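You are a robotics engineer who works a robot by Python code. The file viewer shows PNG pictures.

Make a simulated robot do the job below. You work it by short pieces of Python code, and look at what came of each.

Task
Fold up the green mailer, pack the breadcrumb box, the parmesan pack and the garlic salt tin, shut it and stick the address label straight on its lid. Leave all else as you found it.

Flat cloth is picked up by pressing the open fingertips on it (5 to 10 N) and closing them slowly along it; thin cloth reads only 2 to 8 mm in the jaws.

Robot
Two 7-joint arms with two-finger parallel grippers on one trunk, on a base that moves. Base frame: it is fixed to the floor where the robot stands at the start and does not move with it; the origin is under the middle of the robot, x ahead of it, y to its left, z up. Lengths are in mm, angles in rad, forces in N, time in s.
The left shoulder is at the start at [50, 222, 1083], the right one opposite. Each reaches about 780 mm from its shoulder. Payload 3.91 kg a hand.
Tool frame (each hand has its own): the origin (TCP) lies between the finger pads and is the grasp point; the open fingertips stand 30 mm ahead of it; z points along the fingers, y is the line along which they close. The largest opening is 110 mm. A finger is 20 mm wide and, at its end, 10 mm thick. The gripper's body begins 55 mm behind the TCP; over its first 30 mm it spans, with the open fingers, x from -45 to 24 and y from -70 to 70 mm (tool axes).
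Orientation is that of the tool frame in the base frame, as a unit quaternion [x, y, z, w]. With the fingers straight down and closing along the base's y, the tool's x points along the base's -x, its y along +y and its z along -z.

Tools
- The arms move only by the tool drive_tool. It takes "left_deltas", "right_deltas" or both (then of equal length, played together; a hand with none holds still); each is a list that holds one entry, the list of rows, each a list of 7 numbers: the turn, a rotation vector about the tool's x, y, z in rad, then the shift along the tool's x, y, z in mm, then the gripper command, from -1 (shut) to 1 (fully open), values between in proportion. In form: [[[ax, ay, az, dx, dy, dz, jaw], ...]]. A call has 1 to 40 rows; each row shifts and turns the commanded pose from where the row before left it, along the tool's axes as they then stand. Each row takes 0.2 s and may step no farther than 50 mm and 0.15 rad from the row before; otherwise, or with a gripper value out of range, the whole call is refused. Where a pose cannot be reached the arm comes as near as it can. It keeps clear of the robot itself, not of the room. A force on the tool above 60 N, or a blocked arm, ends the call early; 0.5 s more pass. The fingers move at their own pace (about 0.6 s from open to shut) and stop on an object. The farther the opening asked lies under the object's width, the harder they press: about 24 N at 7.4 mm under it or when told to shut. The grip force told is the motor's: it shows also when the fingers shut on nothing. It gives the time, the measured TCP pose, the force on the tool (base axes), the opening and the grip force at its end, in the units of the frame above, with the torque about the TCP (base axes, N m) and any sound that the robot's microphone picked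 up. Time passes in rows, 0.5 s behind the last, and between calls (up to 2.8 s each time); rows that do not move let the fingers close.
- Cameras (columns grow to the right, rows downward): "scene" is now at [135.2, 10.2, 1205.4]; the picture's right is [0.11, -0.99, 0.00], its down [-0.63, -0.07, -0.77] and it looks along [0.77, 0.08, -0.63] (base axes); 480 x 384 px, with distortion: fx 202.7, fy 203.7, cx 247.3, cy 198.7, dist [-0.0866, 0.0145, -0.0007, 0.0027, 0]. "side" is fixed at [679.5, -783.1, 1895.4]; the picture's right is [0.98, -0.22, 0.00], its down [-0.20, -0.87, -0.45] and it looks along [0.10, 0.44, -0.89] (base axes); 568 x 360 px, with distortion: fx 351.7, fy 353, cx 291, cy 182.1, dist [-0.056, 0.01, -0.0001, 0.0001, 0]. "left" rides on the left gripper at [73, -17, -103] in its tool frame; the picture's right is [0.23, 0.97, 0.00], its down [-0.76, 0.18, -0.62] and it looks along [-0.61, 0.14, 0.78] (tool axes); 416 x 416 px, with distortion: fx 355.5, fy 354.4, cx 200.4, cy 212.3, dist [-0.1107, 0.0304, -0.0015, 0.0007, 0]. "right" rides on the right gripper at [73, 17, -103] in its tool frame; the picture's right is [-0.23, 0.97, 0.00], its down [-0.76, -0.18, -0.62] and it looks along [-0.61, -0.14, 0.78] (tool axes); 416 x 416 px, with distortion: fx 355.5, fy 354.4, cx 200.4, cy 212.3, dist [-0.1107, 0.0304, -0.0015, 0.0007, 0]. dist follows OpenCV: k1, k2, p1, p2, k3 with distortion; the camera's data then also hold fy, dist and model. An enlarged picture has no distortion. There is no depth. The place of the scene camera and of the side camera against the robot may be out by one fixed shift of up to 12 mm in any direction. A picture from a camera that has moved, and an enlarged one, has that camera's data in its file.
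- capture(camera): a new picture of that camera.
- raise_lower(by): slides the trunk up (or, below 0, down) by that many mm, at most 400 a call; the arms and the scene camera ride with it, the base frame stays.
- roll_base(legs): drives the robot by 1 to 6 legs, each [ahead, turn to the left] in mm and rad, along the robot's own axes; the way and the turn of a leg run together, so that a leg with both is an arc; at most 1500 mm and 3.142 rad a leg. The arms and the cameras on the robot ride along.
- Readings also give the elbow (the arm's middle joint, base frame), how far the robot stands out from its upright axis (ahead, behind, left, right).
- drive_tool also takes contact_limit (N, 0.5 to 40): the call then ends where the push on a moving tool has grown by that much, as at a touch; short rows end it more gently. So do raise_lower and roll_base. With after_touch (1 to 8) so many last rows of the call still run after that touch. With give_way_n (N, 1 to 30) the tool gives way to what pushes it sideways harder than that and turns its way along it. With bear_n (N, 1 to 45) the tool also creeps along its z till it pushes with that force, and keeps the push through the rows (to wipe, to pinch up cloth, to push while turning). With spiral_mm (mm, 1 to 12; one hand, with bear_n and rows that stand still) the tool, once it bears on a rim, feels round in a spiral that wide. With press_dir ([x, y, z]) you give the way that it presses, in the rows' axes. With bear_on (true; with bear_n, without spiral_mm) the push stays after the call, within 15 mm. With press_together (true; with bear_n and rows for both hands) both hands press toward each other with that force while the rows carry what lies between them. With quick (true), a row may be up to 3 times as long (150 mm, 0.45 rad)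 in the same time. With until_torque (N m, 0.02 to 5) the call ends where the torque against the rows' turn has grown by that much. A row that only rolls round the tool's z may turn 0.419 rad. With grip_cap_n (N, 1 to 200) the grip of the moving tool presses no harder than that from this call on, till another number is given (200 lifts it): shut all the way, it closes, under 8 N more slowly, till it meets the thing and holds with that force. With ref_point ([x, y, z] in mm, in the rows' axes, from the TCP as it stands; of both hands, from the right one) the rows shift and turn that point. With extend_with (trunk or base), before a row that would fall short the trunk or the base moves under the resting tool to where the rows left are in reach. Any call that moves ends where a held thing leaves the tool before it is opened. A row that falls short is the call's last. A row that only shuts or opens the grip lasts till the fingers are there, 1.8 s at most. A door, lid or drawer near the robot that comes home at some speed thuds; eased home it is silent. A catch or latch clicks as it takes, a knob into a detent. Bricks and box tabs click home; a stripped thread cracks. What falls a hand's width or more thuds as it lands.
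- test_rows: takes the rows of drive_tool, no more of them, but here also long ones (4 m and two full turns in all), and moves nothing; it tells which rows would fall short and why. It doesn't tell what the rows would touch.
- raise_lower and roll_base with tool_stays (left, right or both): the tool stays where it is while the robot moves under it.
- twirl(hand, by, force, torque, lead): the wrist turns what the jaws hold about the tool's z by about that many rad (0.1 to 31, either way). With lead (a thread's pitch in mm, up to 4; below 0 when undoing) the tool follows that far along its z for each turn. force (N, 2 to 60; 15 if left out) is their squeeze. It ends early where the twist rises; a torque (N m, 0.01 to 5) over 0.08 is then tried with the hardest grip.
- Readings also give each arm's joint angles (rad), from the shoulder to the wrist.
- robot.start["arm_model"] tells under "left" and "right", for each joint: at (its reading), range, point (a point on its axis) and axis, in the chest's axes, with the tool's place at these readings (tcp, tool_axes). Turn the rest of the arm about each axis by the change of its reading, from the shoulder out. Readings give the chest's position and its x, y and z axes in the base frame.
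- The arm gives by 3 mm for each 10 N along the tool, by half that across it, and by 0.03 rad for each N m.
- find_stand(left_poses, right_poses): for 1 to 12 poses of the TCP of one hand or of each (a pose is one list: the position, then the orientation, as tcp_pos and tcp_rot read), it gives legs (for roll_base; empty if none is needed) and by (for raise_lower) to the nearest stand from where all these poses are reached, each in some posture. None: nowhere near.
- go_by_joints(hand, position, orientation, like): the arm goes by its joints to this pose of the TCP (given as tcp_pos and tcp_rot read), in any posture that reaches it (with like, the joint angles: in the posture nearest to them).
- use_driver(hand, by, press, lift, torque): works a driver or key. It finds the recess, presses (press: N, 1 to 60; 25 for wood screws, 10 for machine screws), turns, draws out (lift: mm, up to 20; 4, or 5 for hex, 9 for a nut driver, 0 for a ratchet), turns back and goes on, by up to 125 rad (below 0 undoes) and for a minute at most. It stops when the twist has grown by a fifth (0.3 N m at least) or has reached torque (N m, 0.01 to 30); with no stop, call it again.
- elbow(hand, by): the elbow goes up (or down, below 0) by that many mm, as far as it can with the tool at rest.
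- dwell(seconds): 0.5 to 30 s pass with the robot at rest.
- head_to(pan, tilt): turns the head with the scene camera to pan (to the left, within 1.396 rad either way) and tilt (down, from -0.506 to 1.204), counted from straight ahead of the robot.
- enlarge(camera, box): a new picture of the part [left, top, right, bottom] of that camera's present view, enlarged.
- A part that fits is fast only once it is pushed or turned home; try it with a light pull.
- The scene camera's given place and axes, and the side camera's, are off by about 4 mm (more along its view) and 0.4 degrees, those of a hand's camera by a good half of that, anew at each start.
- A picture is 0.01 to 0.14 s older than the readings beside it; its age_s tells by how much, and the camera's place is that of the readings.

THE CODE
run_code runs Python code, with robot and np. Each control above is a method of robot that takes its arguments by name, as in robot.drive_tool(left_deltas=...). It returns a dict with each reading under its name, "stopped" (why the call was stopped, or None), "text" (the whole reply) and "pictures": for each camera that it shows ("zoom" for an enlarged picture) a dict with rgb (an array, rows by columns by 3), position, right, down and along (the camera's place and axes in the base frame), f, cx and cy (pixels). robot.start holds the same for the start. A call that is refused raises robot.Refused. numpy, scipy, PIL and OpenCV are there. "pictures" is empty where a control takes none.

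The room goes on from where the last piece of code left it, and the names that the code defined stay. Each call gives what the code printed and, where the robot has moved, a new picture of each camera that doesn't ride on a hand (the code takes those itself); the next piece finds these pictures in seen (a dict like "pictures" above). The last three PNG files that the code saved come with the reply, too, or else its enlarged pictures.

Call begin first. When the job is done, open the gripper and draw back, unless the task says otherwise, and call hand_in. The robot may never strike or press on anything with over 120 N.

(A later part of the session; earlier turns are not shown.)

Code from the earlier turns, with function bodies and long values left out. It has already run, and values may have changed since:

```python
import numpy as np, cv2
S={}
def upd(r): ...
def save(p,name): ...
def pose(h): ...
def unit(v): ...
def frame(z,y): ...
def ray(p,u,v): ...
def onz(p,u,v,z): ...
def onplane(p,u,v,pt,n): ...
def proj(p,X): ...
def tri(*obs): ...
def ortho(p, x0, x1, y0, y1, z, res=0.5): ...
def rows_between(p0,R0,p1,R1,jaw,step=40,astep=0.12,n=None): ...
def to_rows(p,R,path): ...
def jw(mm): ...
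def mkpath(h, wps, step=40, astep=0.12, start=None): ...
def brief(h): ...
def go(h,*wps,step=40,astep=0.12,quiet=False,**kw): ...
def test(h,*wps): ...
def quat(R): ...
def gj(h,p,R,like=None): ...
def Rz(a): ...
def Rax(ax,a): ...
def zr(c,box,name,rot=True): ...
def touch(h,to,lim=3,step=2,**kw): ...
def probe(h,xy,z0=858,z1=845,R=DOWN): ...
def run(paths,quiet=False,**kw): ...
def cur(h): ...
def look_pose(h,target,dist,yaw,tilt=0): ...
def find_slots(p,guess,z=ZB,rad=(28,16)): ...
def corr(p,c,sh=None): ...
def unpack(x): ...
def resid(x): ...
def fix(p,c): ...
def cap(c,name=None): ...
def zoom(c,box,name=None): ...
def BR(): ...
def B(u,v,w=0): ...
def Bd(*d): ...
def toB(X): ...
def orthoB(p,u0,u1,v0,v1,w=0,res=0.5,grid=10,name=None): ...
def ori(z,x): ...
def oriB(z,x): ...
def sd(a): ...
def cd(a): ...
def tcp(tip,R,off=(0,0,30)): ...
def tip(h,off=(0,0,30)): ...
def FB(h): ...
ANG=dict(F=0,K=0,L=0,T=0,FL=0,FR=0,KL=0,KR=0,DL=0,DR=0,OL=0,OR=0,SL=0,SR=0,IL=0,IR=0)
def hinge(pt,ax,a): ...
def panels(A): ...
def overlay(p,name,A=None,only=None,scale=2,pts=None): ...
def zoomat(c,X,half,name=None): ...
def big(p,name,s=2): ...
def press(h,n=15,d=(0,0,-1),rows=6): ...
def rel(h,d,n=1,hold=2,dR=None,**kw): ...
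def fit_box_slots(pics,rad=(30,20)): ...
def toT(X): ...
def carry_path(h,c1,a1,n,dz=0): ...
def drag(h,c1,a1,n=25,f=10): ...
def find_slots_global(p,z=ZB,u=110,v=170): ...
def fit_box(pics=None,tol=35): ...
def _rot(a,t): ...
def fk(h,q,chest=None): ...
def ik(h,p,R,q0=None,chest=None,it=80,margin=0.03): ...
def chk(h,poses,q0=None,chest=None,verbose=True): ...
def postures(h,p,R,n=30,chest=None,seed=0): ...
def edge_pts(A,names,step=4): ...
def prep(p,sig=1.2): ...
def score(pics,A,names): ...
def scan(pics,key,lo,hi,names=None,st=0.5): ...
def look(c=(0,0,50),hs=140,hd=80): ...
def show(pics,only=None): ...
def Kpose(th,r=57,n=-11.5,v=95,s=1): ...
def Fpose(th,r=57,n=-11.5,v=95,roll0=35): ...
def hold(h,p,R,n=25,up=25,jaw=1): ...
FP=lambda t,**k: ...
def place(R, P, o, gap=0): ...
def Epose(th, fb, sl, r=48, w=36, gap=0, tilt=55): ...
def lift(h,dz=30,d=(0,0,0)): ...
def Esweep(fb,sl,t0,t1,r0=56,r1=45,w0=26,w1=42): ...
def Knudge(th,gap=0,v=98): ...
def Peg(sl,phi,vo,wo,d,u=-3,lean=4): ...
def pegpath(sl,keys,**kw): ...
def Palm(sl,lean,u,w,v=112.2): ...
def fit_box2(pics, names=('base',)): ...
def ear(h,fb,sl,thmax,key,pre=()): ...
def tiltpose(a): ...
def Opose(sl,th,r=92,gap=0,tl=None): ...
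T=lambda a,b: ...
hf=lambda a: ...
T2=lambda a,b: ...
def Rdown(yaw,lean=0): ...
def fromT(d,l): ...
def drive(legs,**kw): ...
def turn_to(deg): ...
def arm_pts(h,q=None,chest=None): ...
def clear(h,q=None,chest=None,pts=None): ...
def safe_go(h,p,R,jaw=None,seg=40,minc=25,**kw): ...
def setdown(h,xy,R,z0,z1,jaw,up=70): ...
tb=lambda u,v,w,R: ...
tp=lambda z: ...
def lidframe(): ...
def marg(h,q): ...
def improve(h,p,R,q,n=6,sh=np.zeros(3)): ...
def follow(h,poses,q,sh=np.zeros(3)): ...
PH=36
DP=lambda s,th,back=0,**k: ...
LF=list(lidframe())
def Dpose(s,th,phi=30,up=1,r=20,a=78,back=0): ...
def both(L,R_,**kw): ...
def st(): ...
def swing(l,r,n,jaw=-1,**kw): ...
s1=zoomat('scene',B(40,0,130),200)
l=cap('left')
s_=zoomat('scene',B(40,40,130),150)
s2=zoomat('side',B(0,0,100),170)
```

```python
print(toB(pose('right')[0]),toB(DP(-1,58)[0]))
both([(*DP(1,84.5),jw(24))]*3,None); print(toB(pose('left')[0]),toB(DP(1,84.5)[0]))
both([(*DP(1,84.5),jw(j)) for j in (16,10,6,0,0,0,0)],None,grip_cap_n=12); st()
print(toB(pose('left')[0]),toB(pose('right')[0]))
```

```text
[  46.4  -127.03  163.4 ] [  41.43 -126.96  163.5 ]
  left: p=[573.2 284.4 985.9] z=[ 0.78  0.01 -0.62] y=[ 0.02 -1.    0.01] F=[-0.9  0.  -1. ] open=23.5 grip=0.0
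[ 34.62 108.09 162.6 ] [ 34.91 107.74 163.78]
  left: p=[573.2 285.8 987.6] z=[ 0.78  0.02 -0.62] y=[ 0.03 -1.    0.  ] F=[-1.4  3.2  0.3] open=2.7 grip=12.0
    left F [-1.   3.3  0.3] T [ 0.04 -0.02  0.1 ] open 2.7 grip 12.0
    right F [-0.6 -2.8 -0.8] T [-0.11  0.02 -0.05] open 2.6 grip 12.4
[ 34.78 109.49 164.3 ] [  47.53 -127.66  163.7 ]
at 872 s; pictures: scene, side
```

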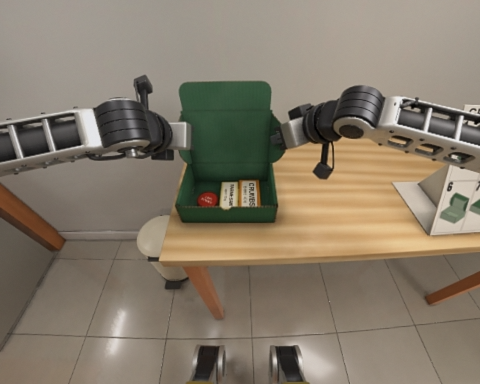

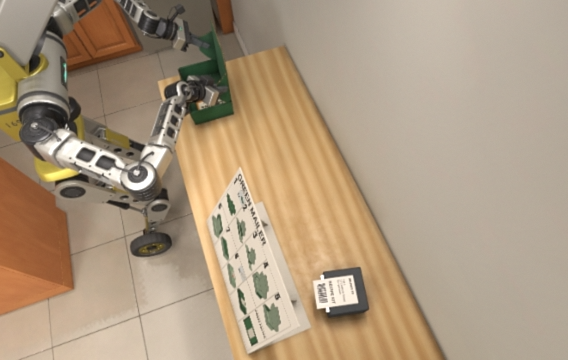

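```python
OFF={1:np.array([0,1.8,0.]),-1:np.array([3.5,-1.0,0.])}
def DP(s,th,back=0,**k):
    p,R=Dpose(s,th,PH,1 if s>0 else -1,back=back,**k); return p+Bd(*OFF[s]),R
swing((84.5,74),(58,76),7)
swing((74,74),(76,96),8)
swing((74,74),(96,115.5),8)
s1=zoomat('scene',B(40,0,130),200); big(s1,'a.png',2)
swing((74,74),(115.5,115.5),3)
swing((74,86),(115.5,86),11)
both(None,[(*DP(-1,86),jw(j)) for j in (8,14,20,26,26)])
r=cap('right'); s_=zoomat('scene',B(40,0,130),170); s2=zoomat('side',B(0,0,100),170)
ANG['DL']=86;ANG['DR']=86
fit_box2([s_,s2],['OL','OR','IL','IR','L','T'])
scan([r,s_,s2],'DR',70,100,names=['DR'])
overlay(r,'b.png',only=['L','DR','OR','IR']); overlay(s_,'c.png',only=['L','DR','DL','T','OR','OL'])
```

```text
left F [ 0.3  2.4 -0.7] T [-0.03  0.02  0.09] open 2.7 grip 13.0
    right F [-0.5 -1.5 -0.8] T [-0.05 -0.06  0.01] open 2.6 grip 13.2
    left F [1.7 0.8 0. ] T [ 0.03 -0.13  0.06] open 2.7 grip 12.0
    right F [-2.3 -1.3  3.3] T [ 0.02  0.1  -0.02] open 2.6 grip 12.8
    left F [-1.1  2.4  1. ] T [ 0.12 -0.16  0.06] open 2.7 grip 12.2
    right F [ 1.3 -3.7  2.8] T [-0.01  0.06 -0.09] open 2.6 grip 12.5
    left F [0.1 2.4 1.3] T [ 0.04 -0.27  0.12] open 2.7 grip 12.2
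    right F [-2.  -2.5  4.3] T [ 0.15  0.04 -0.09] open 2.6 grip 12.6
    left F [-1.2 -0.2  1.6] T [ 0.02 -0.22  0.  ] open 2.7 grip 12.0
    right F [ 1.5 -0.2  5.8] T [-0.03  0.01  0.01] open 2.6 grip 13.0
  right: p=[603.3  70.2 984.3] z=[ 0.77  0.15 -0.63] y=[-0.18  0.98  0.  ] F=[1.3 0.2 0.2] open=25.7 grip=0.0
     err [ 1.57 -0.38 -2.78] 0.006
box [551.48 173.18 823.3 ] 6.659100791727063 0.5615932214215366
DR = 81.5 score 0.720 next 0.616 at 92.0
at 882 s; pictures: scene, side, a.png, b.png, c.png
```

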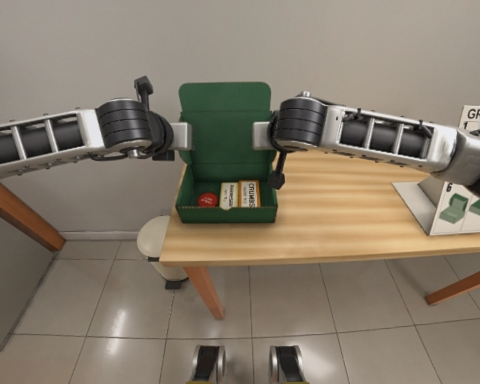

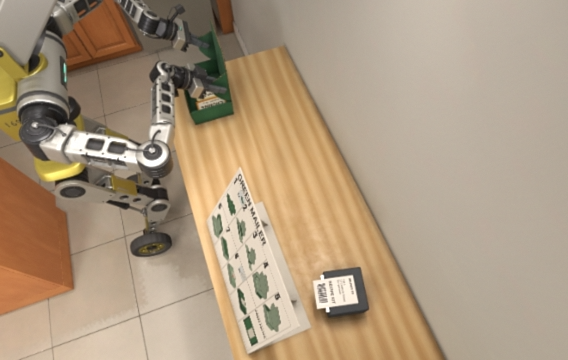

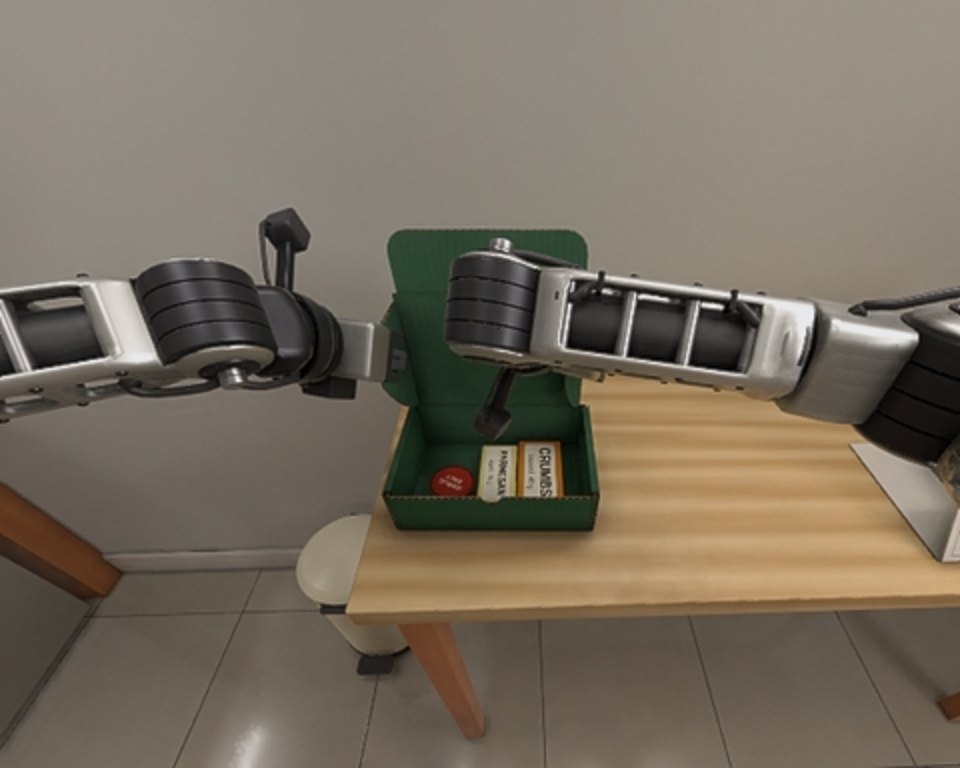

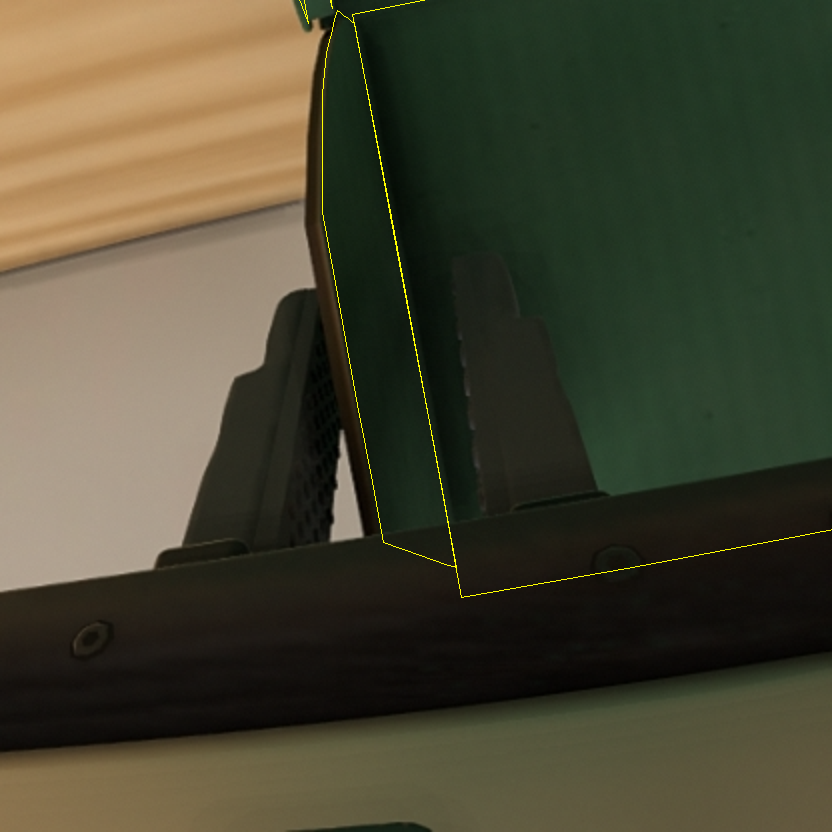

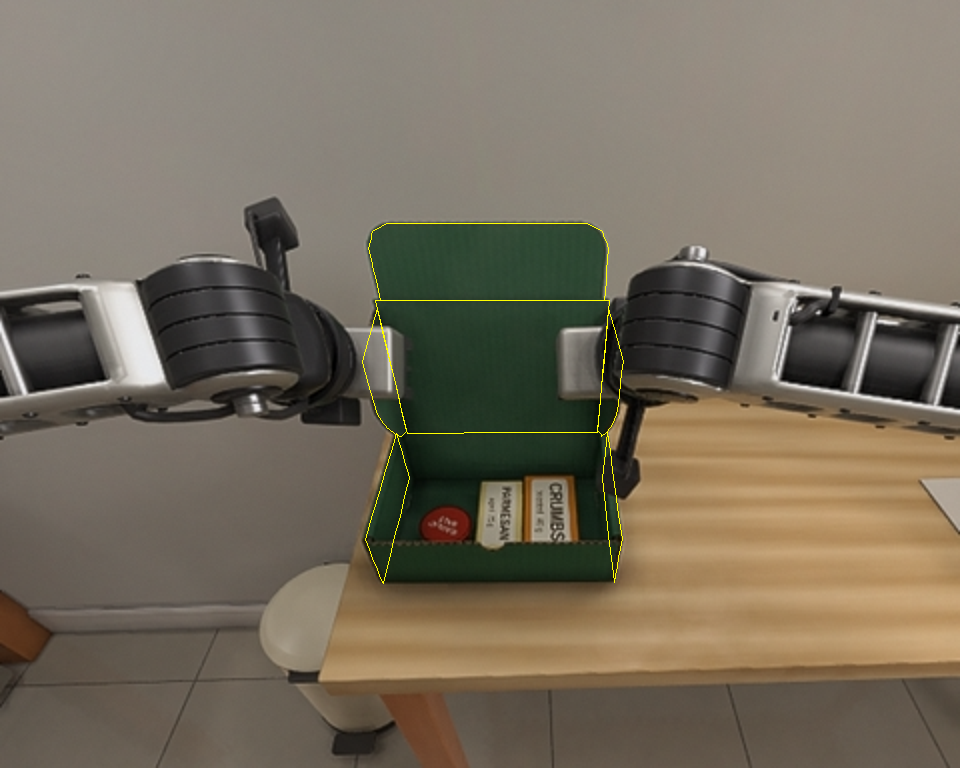

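```python
both(None,[(*DP(-1,82),jw(j)) for j in (24,16,10,6,0,0,0,0)],grip_cap_n=12); st()
swing((86,76),(82,100),7)
swing((76,76),(100,121),8)
swing((76,76),(121,121),2)
swing((76,88),(121,88),11)
swing((88,118.5),(88,78),11)
swing((118.5,118.5),(78,78),2)
swing((118.5,88),(78,88),11)
both([(*DP(1,88),jw(j)) for j in (8,14,20,26,26)],[(*DP(-1,88),jw(j)) for j in (8,14,20,26,26)])
r=cap('right'); l=cap('left'); s_=zoomat('scene',B(40,0,130),170); s2=zoomat('side',B(0,0,100),170)
fit_box2([s_,s2],['OL','OR','IL','IR','L','T'])
scan([s_,s2],'L',-6,6,names=['L','T'])
scan([r],'DR',70,100,names=['DR']);scan([l],'DL',70,100,names=['DL'])
overlay(l,'a.png',only=['L','DL','OL','IL']);overlay(r,'b.png',only=['L','DR','OR','IR']); overlay(s_,'c.png',only=['L','DR','DL','T','OR','OL'])
```

```text
right: p=[601.1  67.7 986.7] z=[ 0.76  0.21 -0.62] y=[-0.26  0.97  0.  ] F=[0.5 0.  0. ] open=2.6 grip=12.6
    left F [-1.9 -1.2  2.8] T [ 0.03 -0.05 -0.02] open 2.7 grip 12.3
    right F [ 0.5 -0.1  0. ] T [0.   0.02 0.03] open 2.6 grip 12.6
    left F [ 1.5 -2.5  3.7] T [-0.02  0.06 -0.08] open 2.7 grip 12.4
    right F [-0.1  2.8  0.7] T [ 0.03 -0.24  0.16] open 2.6 grip 12.0
    left F [-0.3 -1.8  2.9] T [-0.08 -0.17 -0.04] open 2.7 grip 12.3
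    right F [-0.3 -2.   3.6] T [0.12 0.   0.02] open 2.6 grip 12.0
    left F [-1.  -0.5  1.5] T [-0.04  0.   -0.02] open 2.7 grip 12.0
    right F [-0.9 -2.7  3.4] T [ 0.06 -0.06 -0.02] open 2.6 grip 11.9
    left F [-0.1 -1.9  0.4] T [-0.01  0.02 -0.1 ] open 2.7 grip 12.4
    right F [0.9 1.8 2.8] T [ 0.03 -0.19  0.1 ] open 2.6 grip 12.5
    left F [-0.5 -0.2 -0.1] T [-0.07 -0.06 -0.13] open 2.7 grip 12.8
    right F [-1.1  1.3  3.9] T [ 0.04 -0.17  0.01] open 2.6 grip 12.9
    left F [-1.1 -4.  -0.1] T [-0.18 -0.15 -0.18] open 2.7 grip 12.1
    right F [0.3 4.  3.9] T [ 0.02 -0.01  0.19] open 2.6 grip 12.7
    left F [-0.4 -3.4  0. ] T [-0.17 -0.13 -0.22] open 2.7 grip 12.2
    right F [-0.3  4.3  3.8] T [-0.03 -0.01  0.2 ] open 2.7 grip 12.5
  left: p=[574.  284.9 987.1] z=[ 0.78  0.07 -0.63] y=[ 0.09 -1.    0.  ] F=[ 0.6 -0.7 -0.2] open=25.7 grip=0.1
  right: p=[602.4  69.3 986.6] z=[ 0.77  0.11 -0.62] y=[-0.14  0.99 -0.  ] F=[-0.6  0.  -0.2] open=25.5 grip=0.2
     err [ 0.64 -2.98 -0.49] 0.015
box [552.34 172.79 823.3 ] 6.597563132501258 0.5335140417454957
L = 0.0 score 0.570 
DR = 89.5 score 0.238 next 0.149 at 100.0
DL = 84.5 score 0.270 next 0.257 at 75.0
at 899 s; pictures: scene, side, a.png, b.png, c.png
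```

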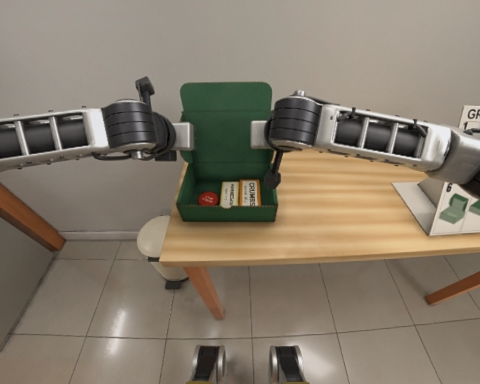

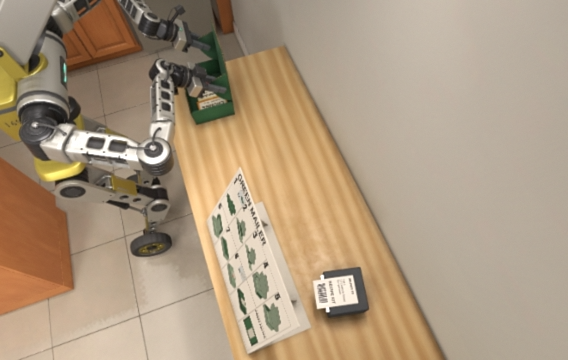

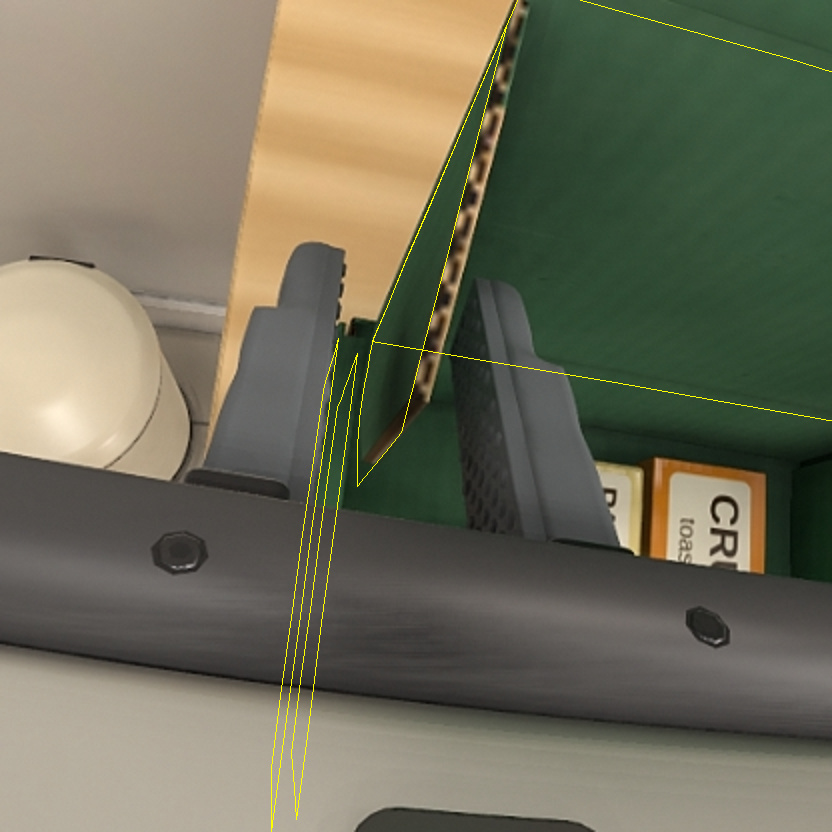

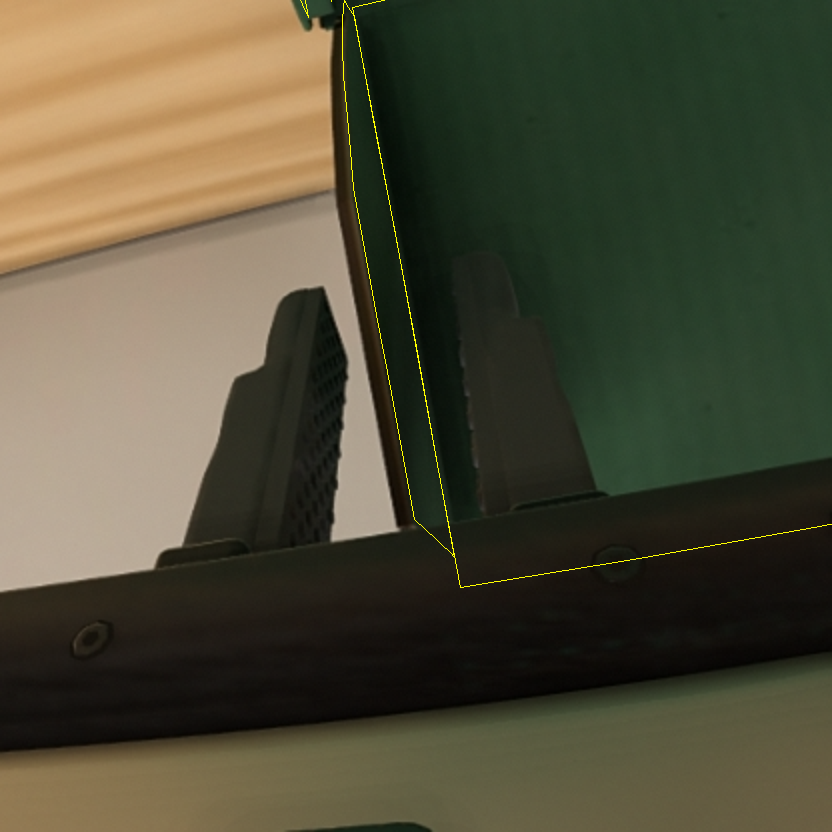

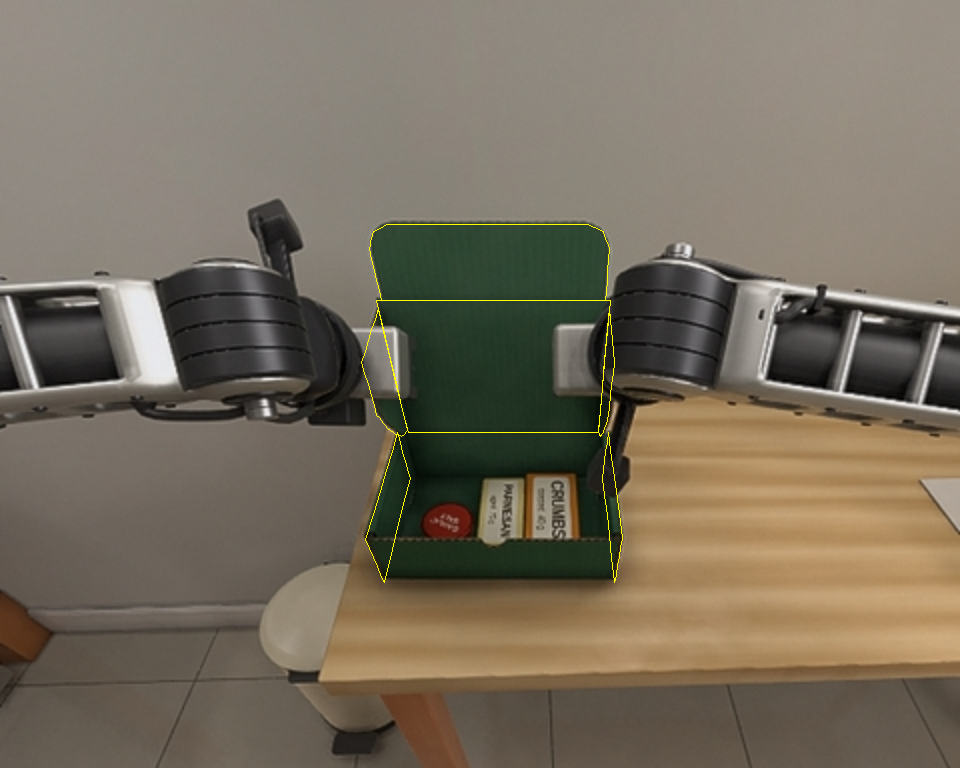

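```python
ANG['DL']=87; ANG['DR']=88.5
def setLF():
    global LF
    LF=list(lidframe()); LF[0]=LF[0]-0.5*LF[2]
def Tpose(T,r=18,v=-32,back=0):
    h,e,no=LF; t=np.radians(T); d=np.cos(t)*e-np.sin(t)*no
    R=oriB(-d,(0,-1,0)); tp=h+e*144.5+d*(r+back)+np.array([0,v,0.])
    return tcp(B(*tp),R),R
print(LF, lidframe())
p0,R0=pose('right')
w1=DP(-1,88,back=75); w2=(Tpose(0,back=70)[0]+Bd(-90,-60,0),Tpose(25)[1]); w3=Tpose(0,back=65)
pre=[]
for a,b in (((p0,R0),w1),(w1,w2),(w2,w3)): pre+=[(x,y) for x,y,*_ in rows_between(*a,*b,-1,n=5)]
for dz in (0,60):
    o=follow('right',pre+[Tpose(T) for T in range(0,106,15)],np.array(S['right_joint angles']),sh=np.array([0,0,-dz]))
    print(np.round([m for m,_ in o],2)); print(o[15][1],o[-1][1],fk('right',o[-1][1])[2][3])
print(S['chest position'])
```

```text
[array([74.77,  0.  , 66.32]), array([0.04, 0.  , 1.  ]), array([ 1.  ,  0.  , -0.04])] (array([76.07,  0.  , 66.26]), array([0.03, 0.  , 1.  ]), array([ 1.  ,  0.  , -0.03]))
[ 0.55  0.5   0.45  0.41  0.37  0.42  0.52  0.65  0.7   0.63  0.61  0.52  0.39  0.14 -0.32 -0.13  0.4   0.54  0.61  0.61  0.55  0.39  0.23]
[ 1.85 -0.24 -1.72  0.34  1.89 -1.77 -0.98] [ 1.64  0.06 -2.18  1.75 -0.16 -1.78  0.58] [ 438.47 -111.4  1146.9 ]
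[ 0.58  0.53  0.48  0.43  0.38  0.41  0.48  0.58  0.72  0.69  0.66  0.57  0.46  0.31 -0.19 -0.02  0.43  0.56  0.61  0.61  0.52  0.36  0.22]
[ 1.72 -0.35 -1.7   0.14  1.79 -1.72 -1.09] [ 1.49  0.02 -2.24  1.62 -0.26 -1.78  0.63] [ 435.03 -101.5  1100.82]
[67.6, 72.1, 1138.0]
at 899 s; pictures: none, as the robot has not moved
```

```python
setLF()
def Tpose(T,phi=40,r=18,v=-45,back=0,sg=1):
    h,e,no=LF; t=np.radians(T); f=np.radians(phi); d=np.cos(t)*e-np.sin(t)*no; vv=np.array([0,1.,0])
    z=-np.cos(f)*d+np.sin(f)*vv; x=sg*(-np.cos(f)*vv-np.sin(f)*d)
    R=oriB(z,x); tp=h+e*144.5+d*r+vv*v-z*back
    return tcp(B(*tp),R),R
for phi in (30,45,55):
  for sg in (1,-1):
    w1=DP(-1,88,back=75); w3=Tpose(0,phi,back=70,sg=sg); w2=(w3[0]+Bd(-90,-30,0),Tpose(30,phi,sg=sg)[1])
    pre=[]
    for a,b in (((p0,R0),w1),(w1,w2),(w2,w3)): pre+=[(x,y) for x,y,*_ in rows_between(*a,*b,-1,n=5)]
    o=follow('right',pre+[Tpose(T,phi,sg=sg) for T in range(0,106,15)],np.array(S['right_joint angles']))
    print(phi,sg,np.round([m for m,_ in o],2)); print(o[15][1],o[-1][1],fk('right',o[-1][1])[2][3],clear('right',o[14][1]))
```

```text
30 1 [0.54 0.5  0.45 0.41 0.36 0.34 0.36 0.43 0.55 0.7  0.86 0.82 0.73 0.61 0.48 0.59 0.78 0.9  0.74 0.58 0.5  0.51 0.61]
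[ 1.82  0.19 -1.72  0.82  2.27 -1.39 -0.96] [ 1.05  0.62 -1.48  1.9  -0.81 -0.78  0.18] [ 379.35 -274.32 1013.67] (248, 14)
30 -1 [0.5  0.5  0.45 0.41 0.36 0.44 0.52 0.59 0.65 0.45 0.55 0.66 0.7  0.61 0.45 0.59 0.71 0.55 0.05 0.26 0.24 0.26 0.52]
[ 1.8   0.19 -1.66  0.82  2.21 -1.41  2.19] [ 0.48  0.37 -0.76  1.9  -0.5  -0.4   2.48] [ 294.3  -220.82  893.51] (242, 14)
45 1 [0.54 0.5  0.45 0.41 0.36 0.3  0.31 0.38 0.51 0.68 0.7  0.82 0.76 0.68 0.58 0.69 0.88 0.99 0.79 0.66 0.59 0.6  0.68]
[ 1.63  0.33 -1.41  0.95  2.17 -1.31 -0.97] [ 0.68  0.58 -0.91  1.83 -0.23 -0.13 -0.64] [ 328.93 -272.63  944.89] (178, 16)
45 -1 [0.54 0.5  0.45 0.41 0.36 0.43 0.51 0.59 0.65 0.68 0.76 0.78 0.76 0.67 0.56 0.69 0.82 0.84 0.66 0.28 0.34 0.6  0.68]
[ 1.63  0.33 -1.41  0.95  2.17 -1.31  2.17] [ 0.65  0.56 -0.86  1.83  0.02 -0.13  2.23] [ 324.42 -267.83  937.55] (179, 16)
55 1 [0.54 0.5  0.45 0.41 0.36 0.28 0.28 0.36 0.1  0.51 0.58 0.59 0.62 0.79 0.76 0.8  0.87 1.02 0.87 0.76 0.7  0.71 0.78]
[ 1.74  0.4  -1.77  1.   -0.48  1.11  1.93] [ 1.07  0.73 -1.36  1.73 -1.95 -0.2   1.38] [ 369.29 -303.21 1029.75] (156, 18)
55 -1 [0.54 0.5  0.45 0.41 0.36 0.43 0.52 0.61 0.67 0.71 0.84 0.82 0.74 0.7  0.61 0.72 0.86 0.99 0.87 0.76 0.71 0.71 0.78]
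[ 1.48  0.38 -1.21  1.    2.14 -1.28  2.13] [ 0.96  0.71 -1.21  1.73  0.81  0.12  1.69] [ 359.95 -298.86 1006.66] (140, 17)
at 899 s; pictures: none, as the robot has not moved
```

```python
OFF[1]=np.array([0,0.8,0.])
both([(*DP(1,87),jw(j)) for j in (24,16,10,6,0,0,0,0)],None,grip_cap_n=14)
go('right',(*DP(-1,88,back=75),jw(26)),step=15,quiet=True)
TP=lambda T,back=0: Tpose(T,35,back=back)
w3=TP(0,back=90); w2=(w3[0]+Bd(-90,-30,0),TP(30)[1])
go('right',(*w2,jw(36)),(*w3,jw(36)),step=30,astep=0.1)
test('right',*[(*TP(T),-1) for T in range(0,106,10)])
r=cap('right'); s_=zoomat('scene',B(40,0,160),220); s2=zoomat('side',B(0,0,150),200)
show([r,s_,s2],only=['L','T','DR'])
```

```text
left: p=[574.7 279.9 985.9] z=[ 0.78  0.05 -0.62] y=[ 0.07 -1.    0.  ] F=[-0.5 -1.2  0.2] open=2.6 grip=14.7
     err [ 0.12 -2.79 -0.79] 0.004
  right: p=[ 650.1   70.9 1151.4] z=[-0.09  0.57 -0.82] y=[-0.99 -0.12  0.03] F=[ 0.1  0.2 -0.2] open=35.4 grip=0.1
11 rows: every row is in reach
at 908 s; pictures: scene, side, a.png, b.png, c.png
```

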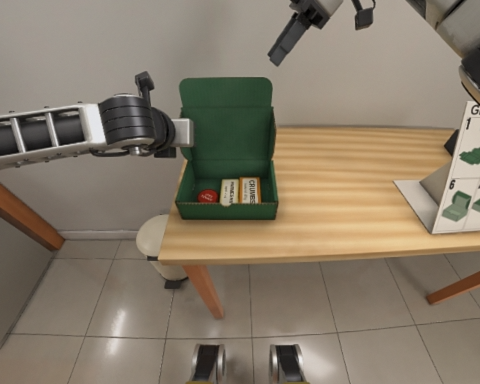

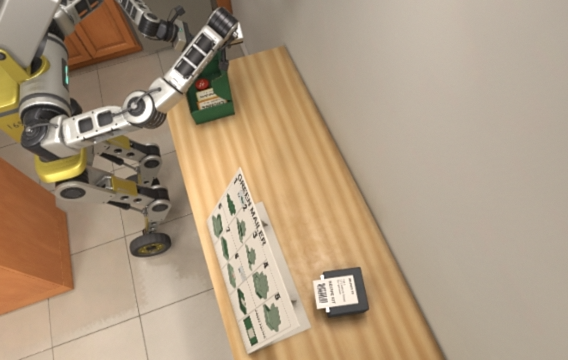

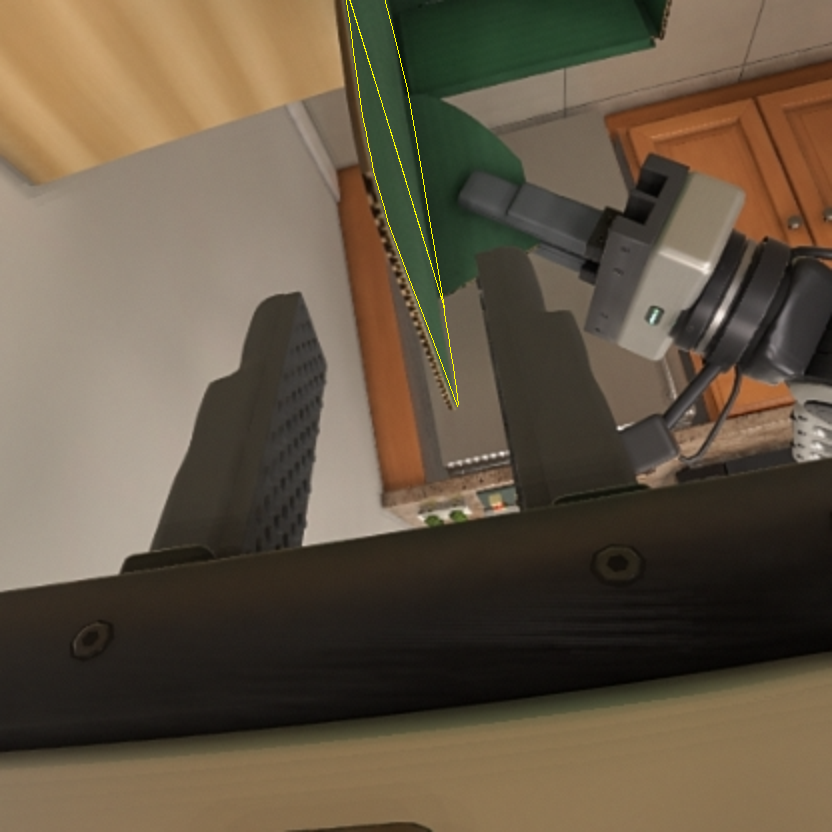

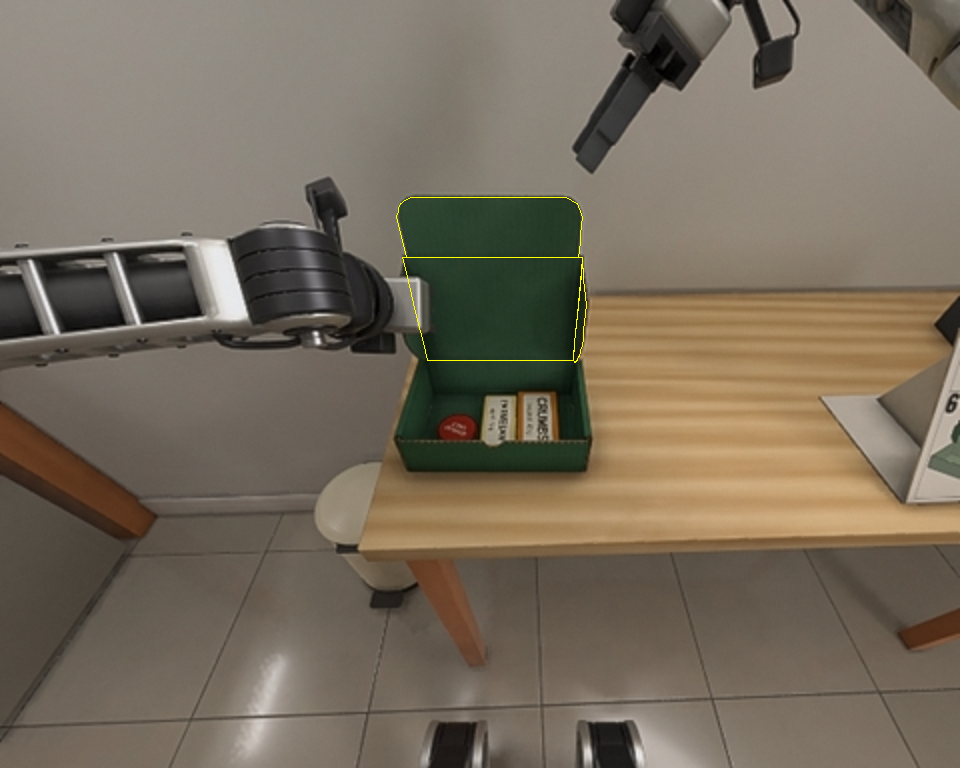

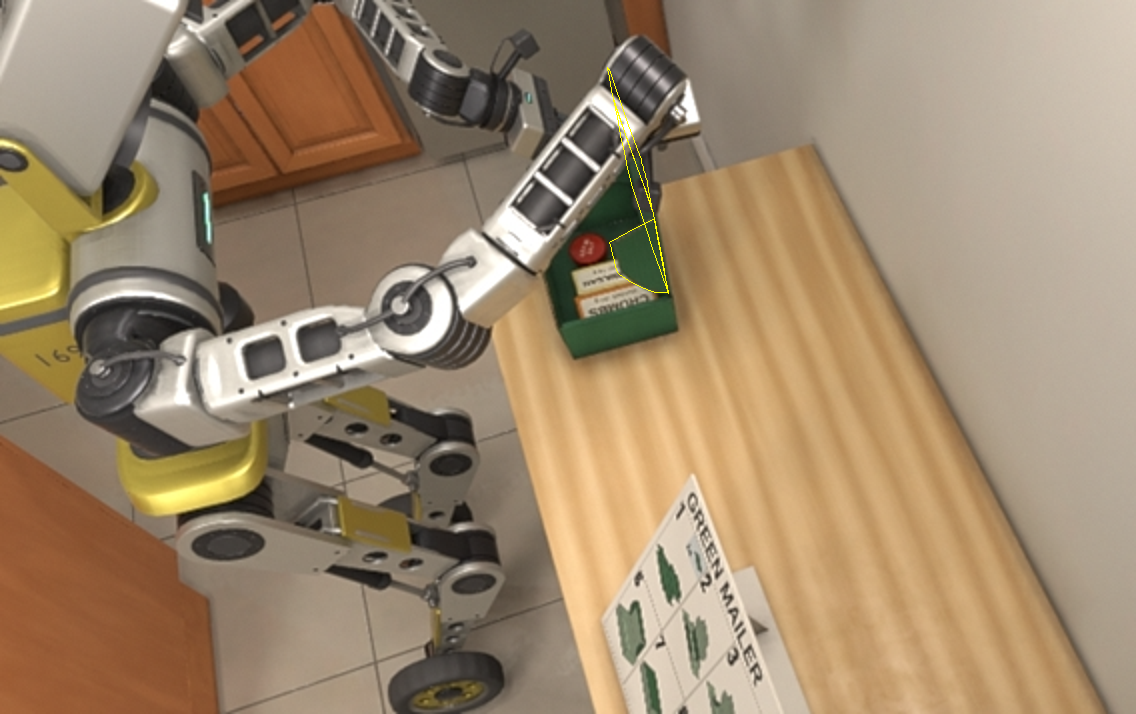

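```python
LF0=list(LF); LF=list(LF); LF[0]=LF[0]+2.0*LF[2]
both(None,[(*TP(0,back=b),jw(30)) for b in np.linspace(80,0,11)],contact_limit=4)
both(None,[(*TP(0),jw(j)) for j in (20,12,8,4,0,0,0)],grip_cap_n=16); st()
def tsw(a,b,n,**kw):
    both(None,[(*TP(t),-1) for t in np.linspace(a,b,n+1)[1:]],quiet=True,**kw); st(); print('   err',toB(pose('right')[0])-toB(TP(b)[0]),S['stopped'])
tsw(0,25,10); tsw(25,50,10)
s_=zoomat('scene',B(40,0,160),220); s2=zoomat('side',B(0,0,150),200)
ANG['T']=50
show([s_,s2],only=['L','T','DR','OR','OL'])
```

```text
right: p=[ 642.9  120.1 1075.5] z=[-0.1   0.56 -0.82] y=[-0.99 -0.12  0.04] F=[-0.1  0.7  0.2] open=30.4 grip=0.1
  right: p=[ 643.2  121.5 1076.7] z=[-0.09  0.57 -0.82] y=[-0.99 -0.11  0.03] F=[ 1.4 -0.2  0.7] open=2.5 grip=14.7
    left F [-2.1  0.7  0.5] T [ 0.01 -0.06 -0.01] open 2.6 grip 14.6
    right F [ 1.4 -0.4  0.7] T [ 0.02 -0.1  -0.26] open 2.5 grip 14.7
    left F [-1.9 -1.7  0. ] T [ 0.05 -0.24 -0.11] open 2.6 grip 15.0
    right F [2.2 1.8 2.4] T [-0.01  0.14 -0.25] open 2.6 grip 14.8
   err [-1.27 -1.23 -0.11] None
    left F [-1.5 -0.9  0.4] T [ 0.03 -0.16 -0.04] open 2.6 grip 15.3
    right F [0.3 0.9 1.9] T [ 0.03  0.1  -0.23] open 2.5 grip 14.8
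   err [0.03 0.45 0.09] None
at 919 s; pictures: scene, side, a.png, b.png
```

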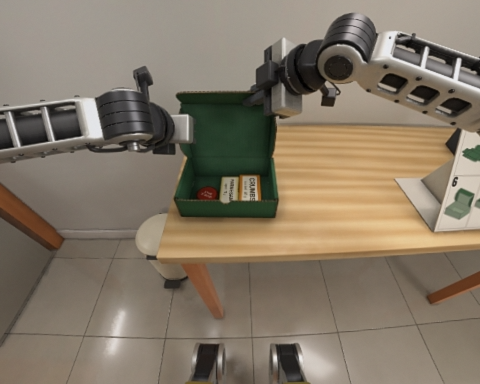

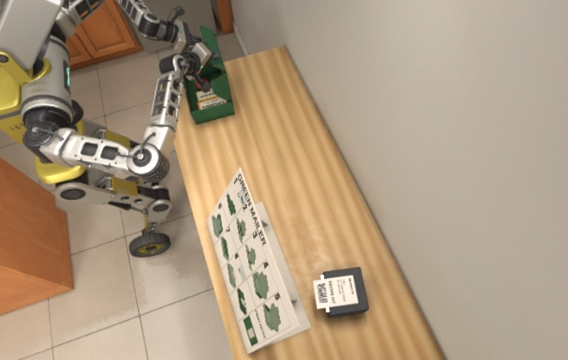

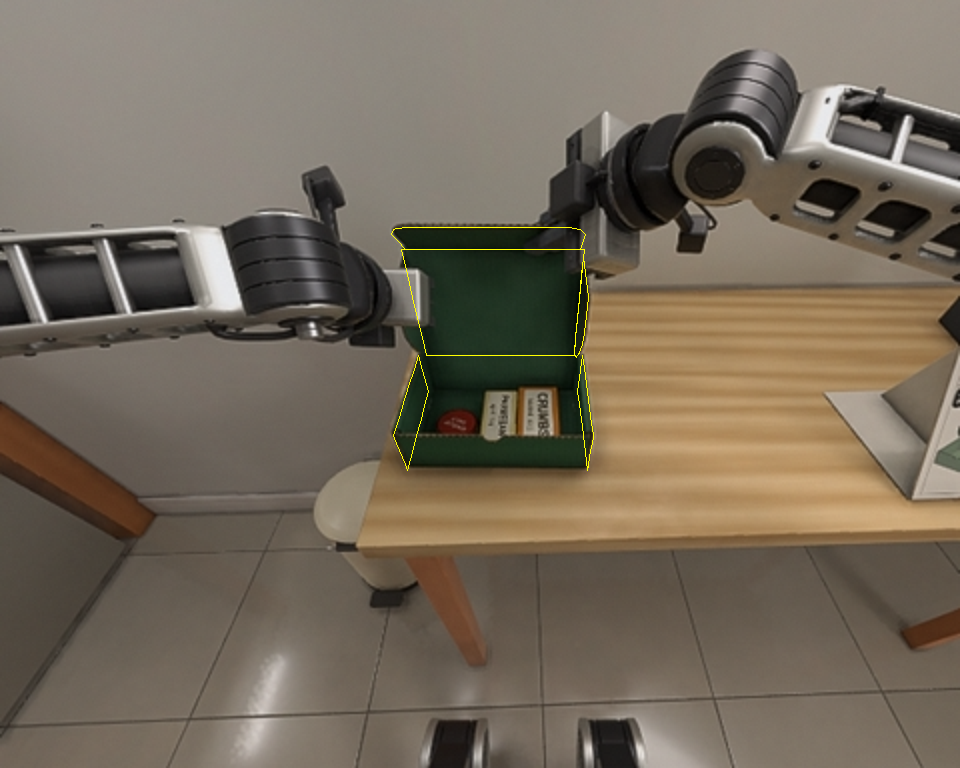

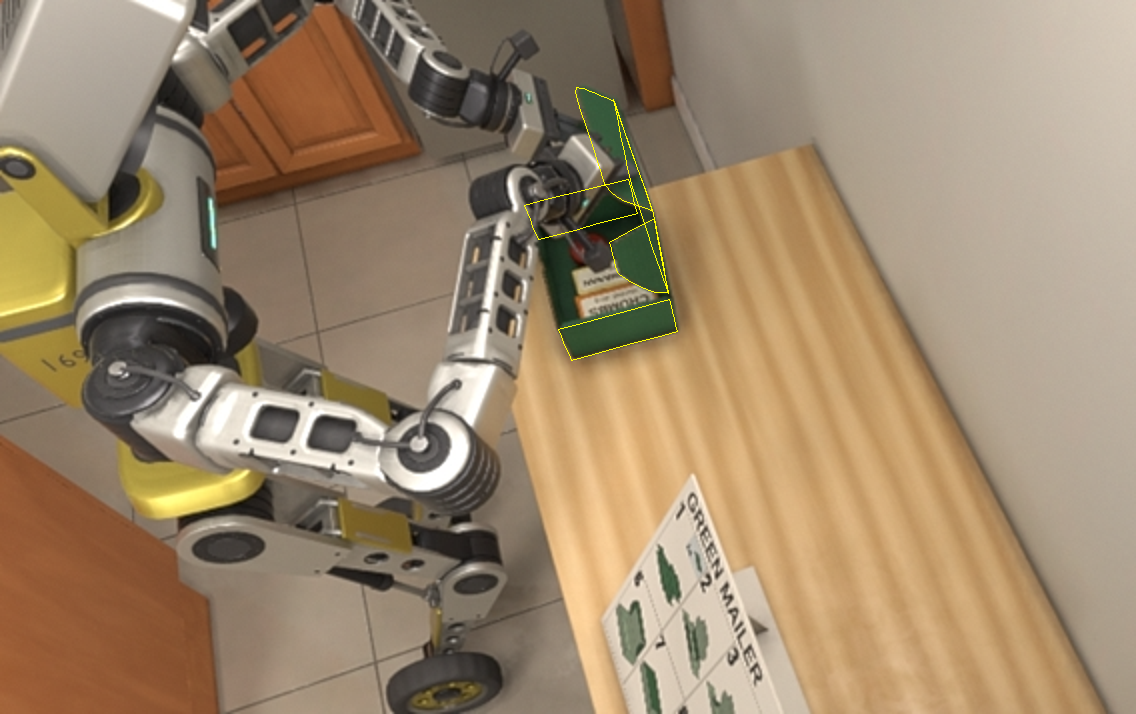

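```python
tsw(50,75,10); tsw(75,97,10)
tsw(97,67,11)
both(None,[(*TP(67),jw(j)) for j in (8,14,20,26,26)])
go('right',(*TP(67,back=85),jw(26)),step=15)
r=cap('right'); s_=zoomat('scene',B(40,0,160),220); s2=zoomat('side',B(0,0,150),200)
fit_box2([s_,s2],['OL','OR','IL','IR','L'])
scan([r,s_,s2],'L',-8,8,names=['L','DL','DR'])
scan([r,s_,s2],'T',50,90,names=['T'])
show([r,s_,s2],only=['L','T','DR','DL','OR','OL'])
```

```text
left F [-2.5 -0.7  0.1] T [ 0.03 -0.22 -0.04] open 2.6 grip 15.0
    right F [1.8 1.2 0.4] T [-0.01  0.12 -0.3 ] open 2.5 grip 14.7
   err [1.15 0.37 0.13] None
    left F [-2.  -1.4 -0.3] T [ 0.01 -0.23 -0.11] open 2.6 grip 15.0
    right F [2.4 1.  2.8] T [-0.02  0.09 -0.06] open 2.5 grip 14.6
   err [-1.35 -1.06  0.39] None
    left F [-0.2 -0.8  0.5] T [-0.02 -0.03 -0.03] open 2.6 grip 14.7
    right F [1.3 0.3 2.2] T [ 0.13 -0.1  -0.02] open 2.5 grip 14.9
   err [-1.04 -0.13  0.49] None
  right: p=[ 603.   116.5 1050.3] z=[ 0.67  0.66 -0.35] y=[-0.42 -0.05 -0.91] F=[ 0.1 -0.7 -0.1] open=25.5 grip=0.1
  right: p=[ 545.6   60.6 1080.7] z=[ 0.67  0.66 -0.35] y=[-0.42 -0.05 -0.91] F=[ 0.7 -0.3 -1. ] open=25.5 grip=0.0
box [554.17 174.27 823.3 ] 6.572615141740169 0.60772656930933
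L = -1.0 score 0.818 next 0.594 at -7.5
T = 65.5 score 1.015 next 0.834 at 72.0
at 930 s; pictures: scene, side, a.png, b.png, c.png
```

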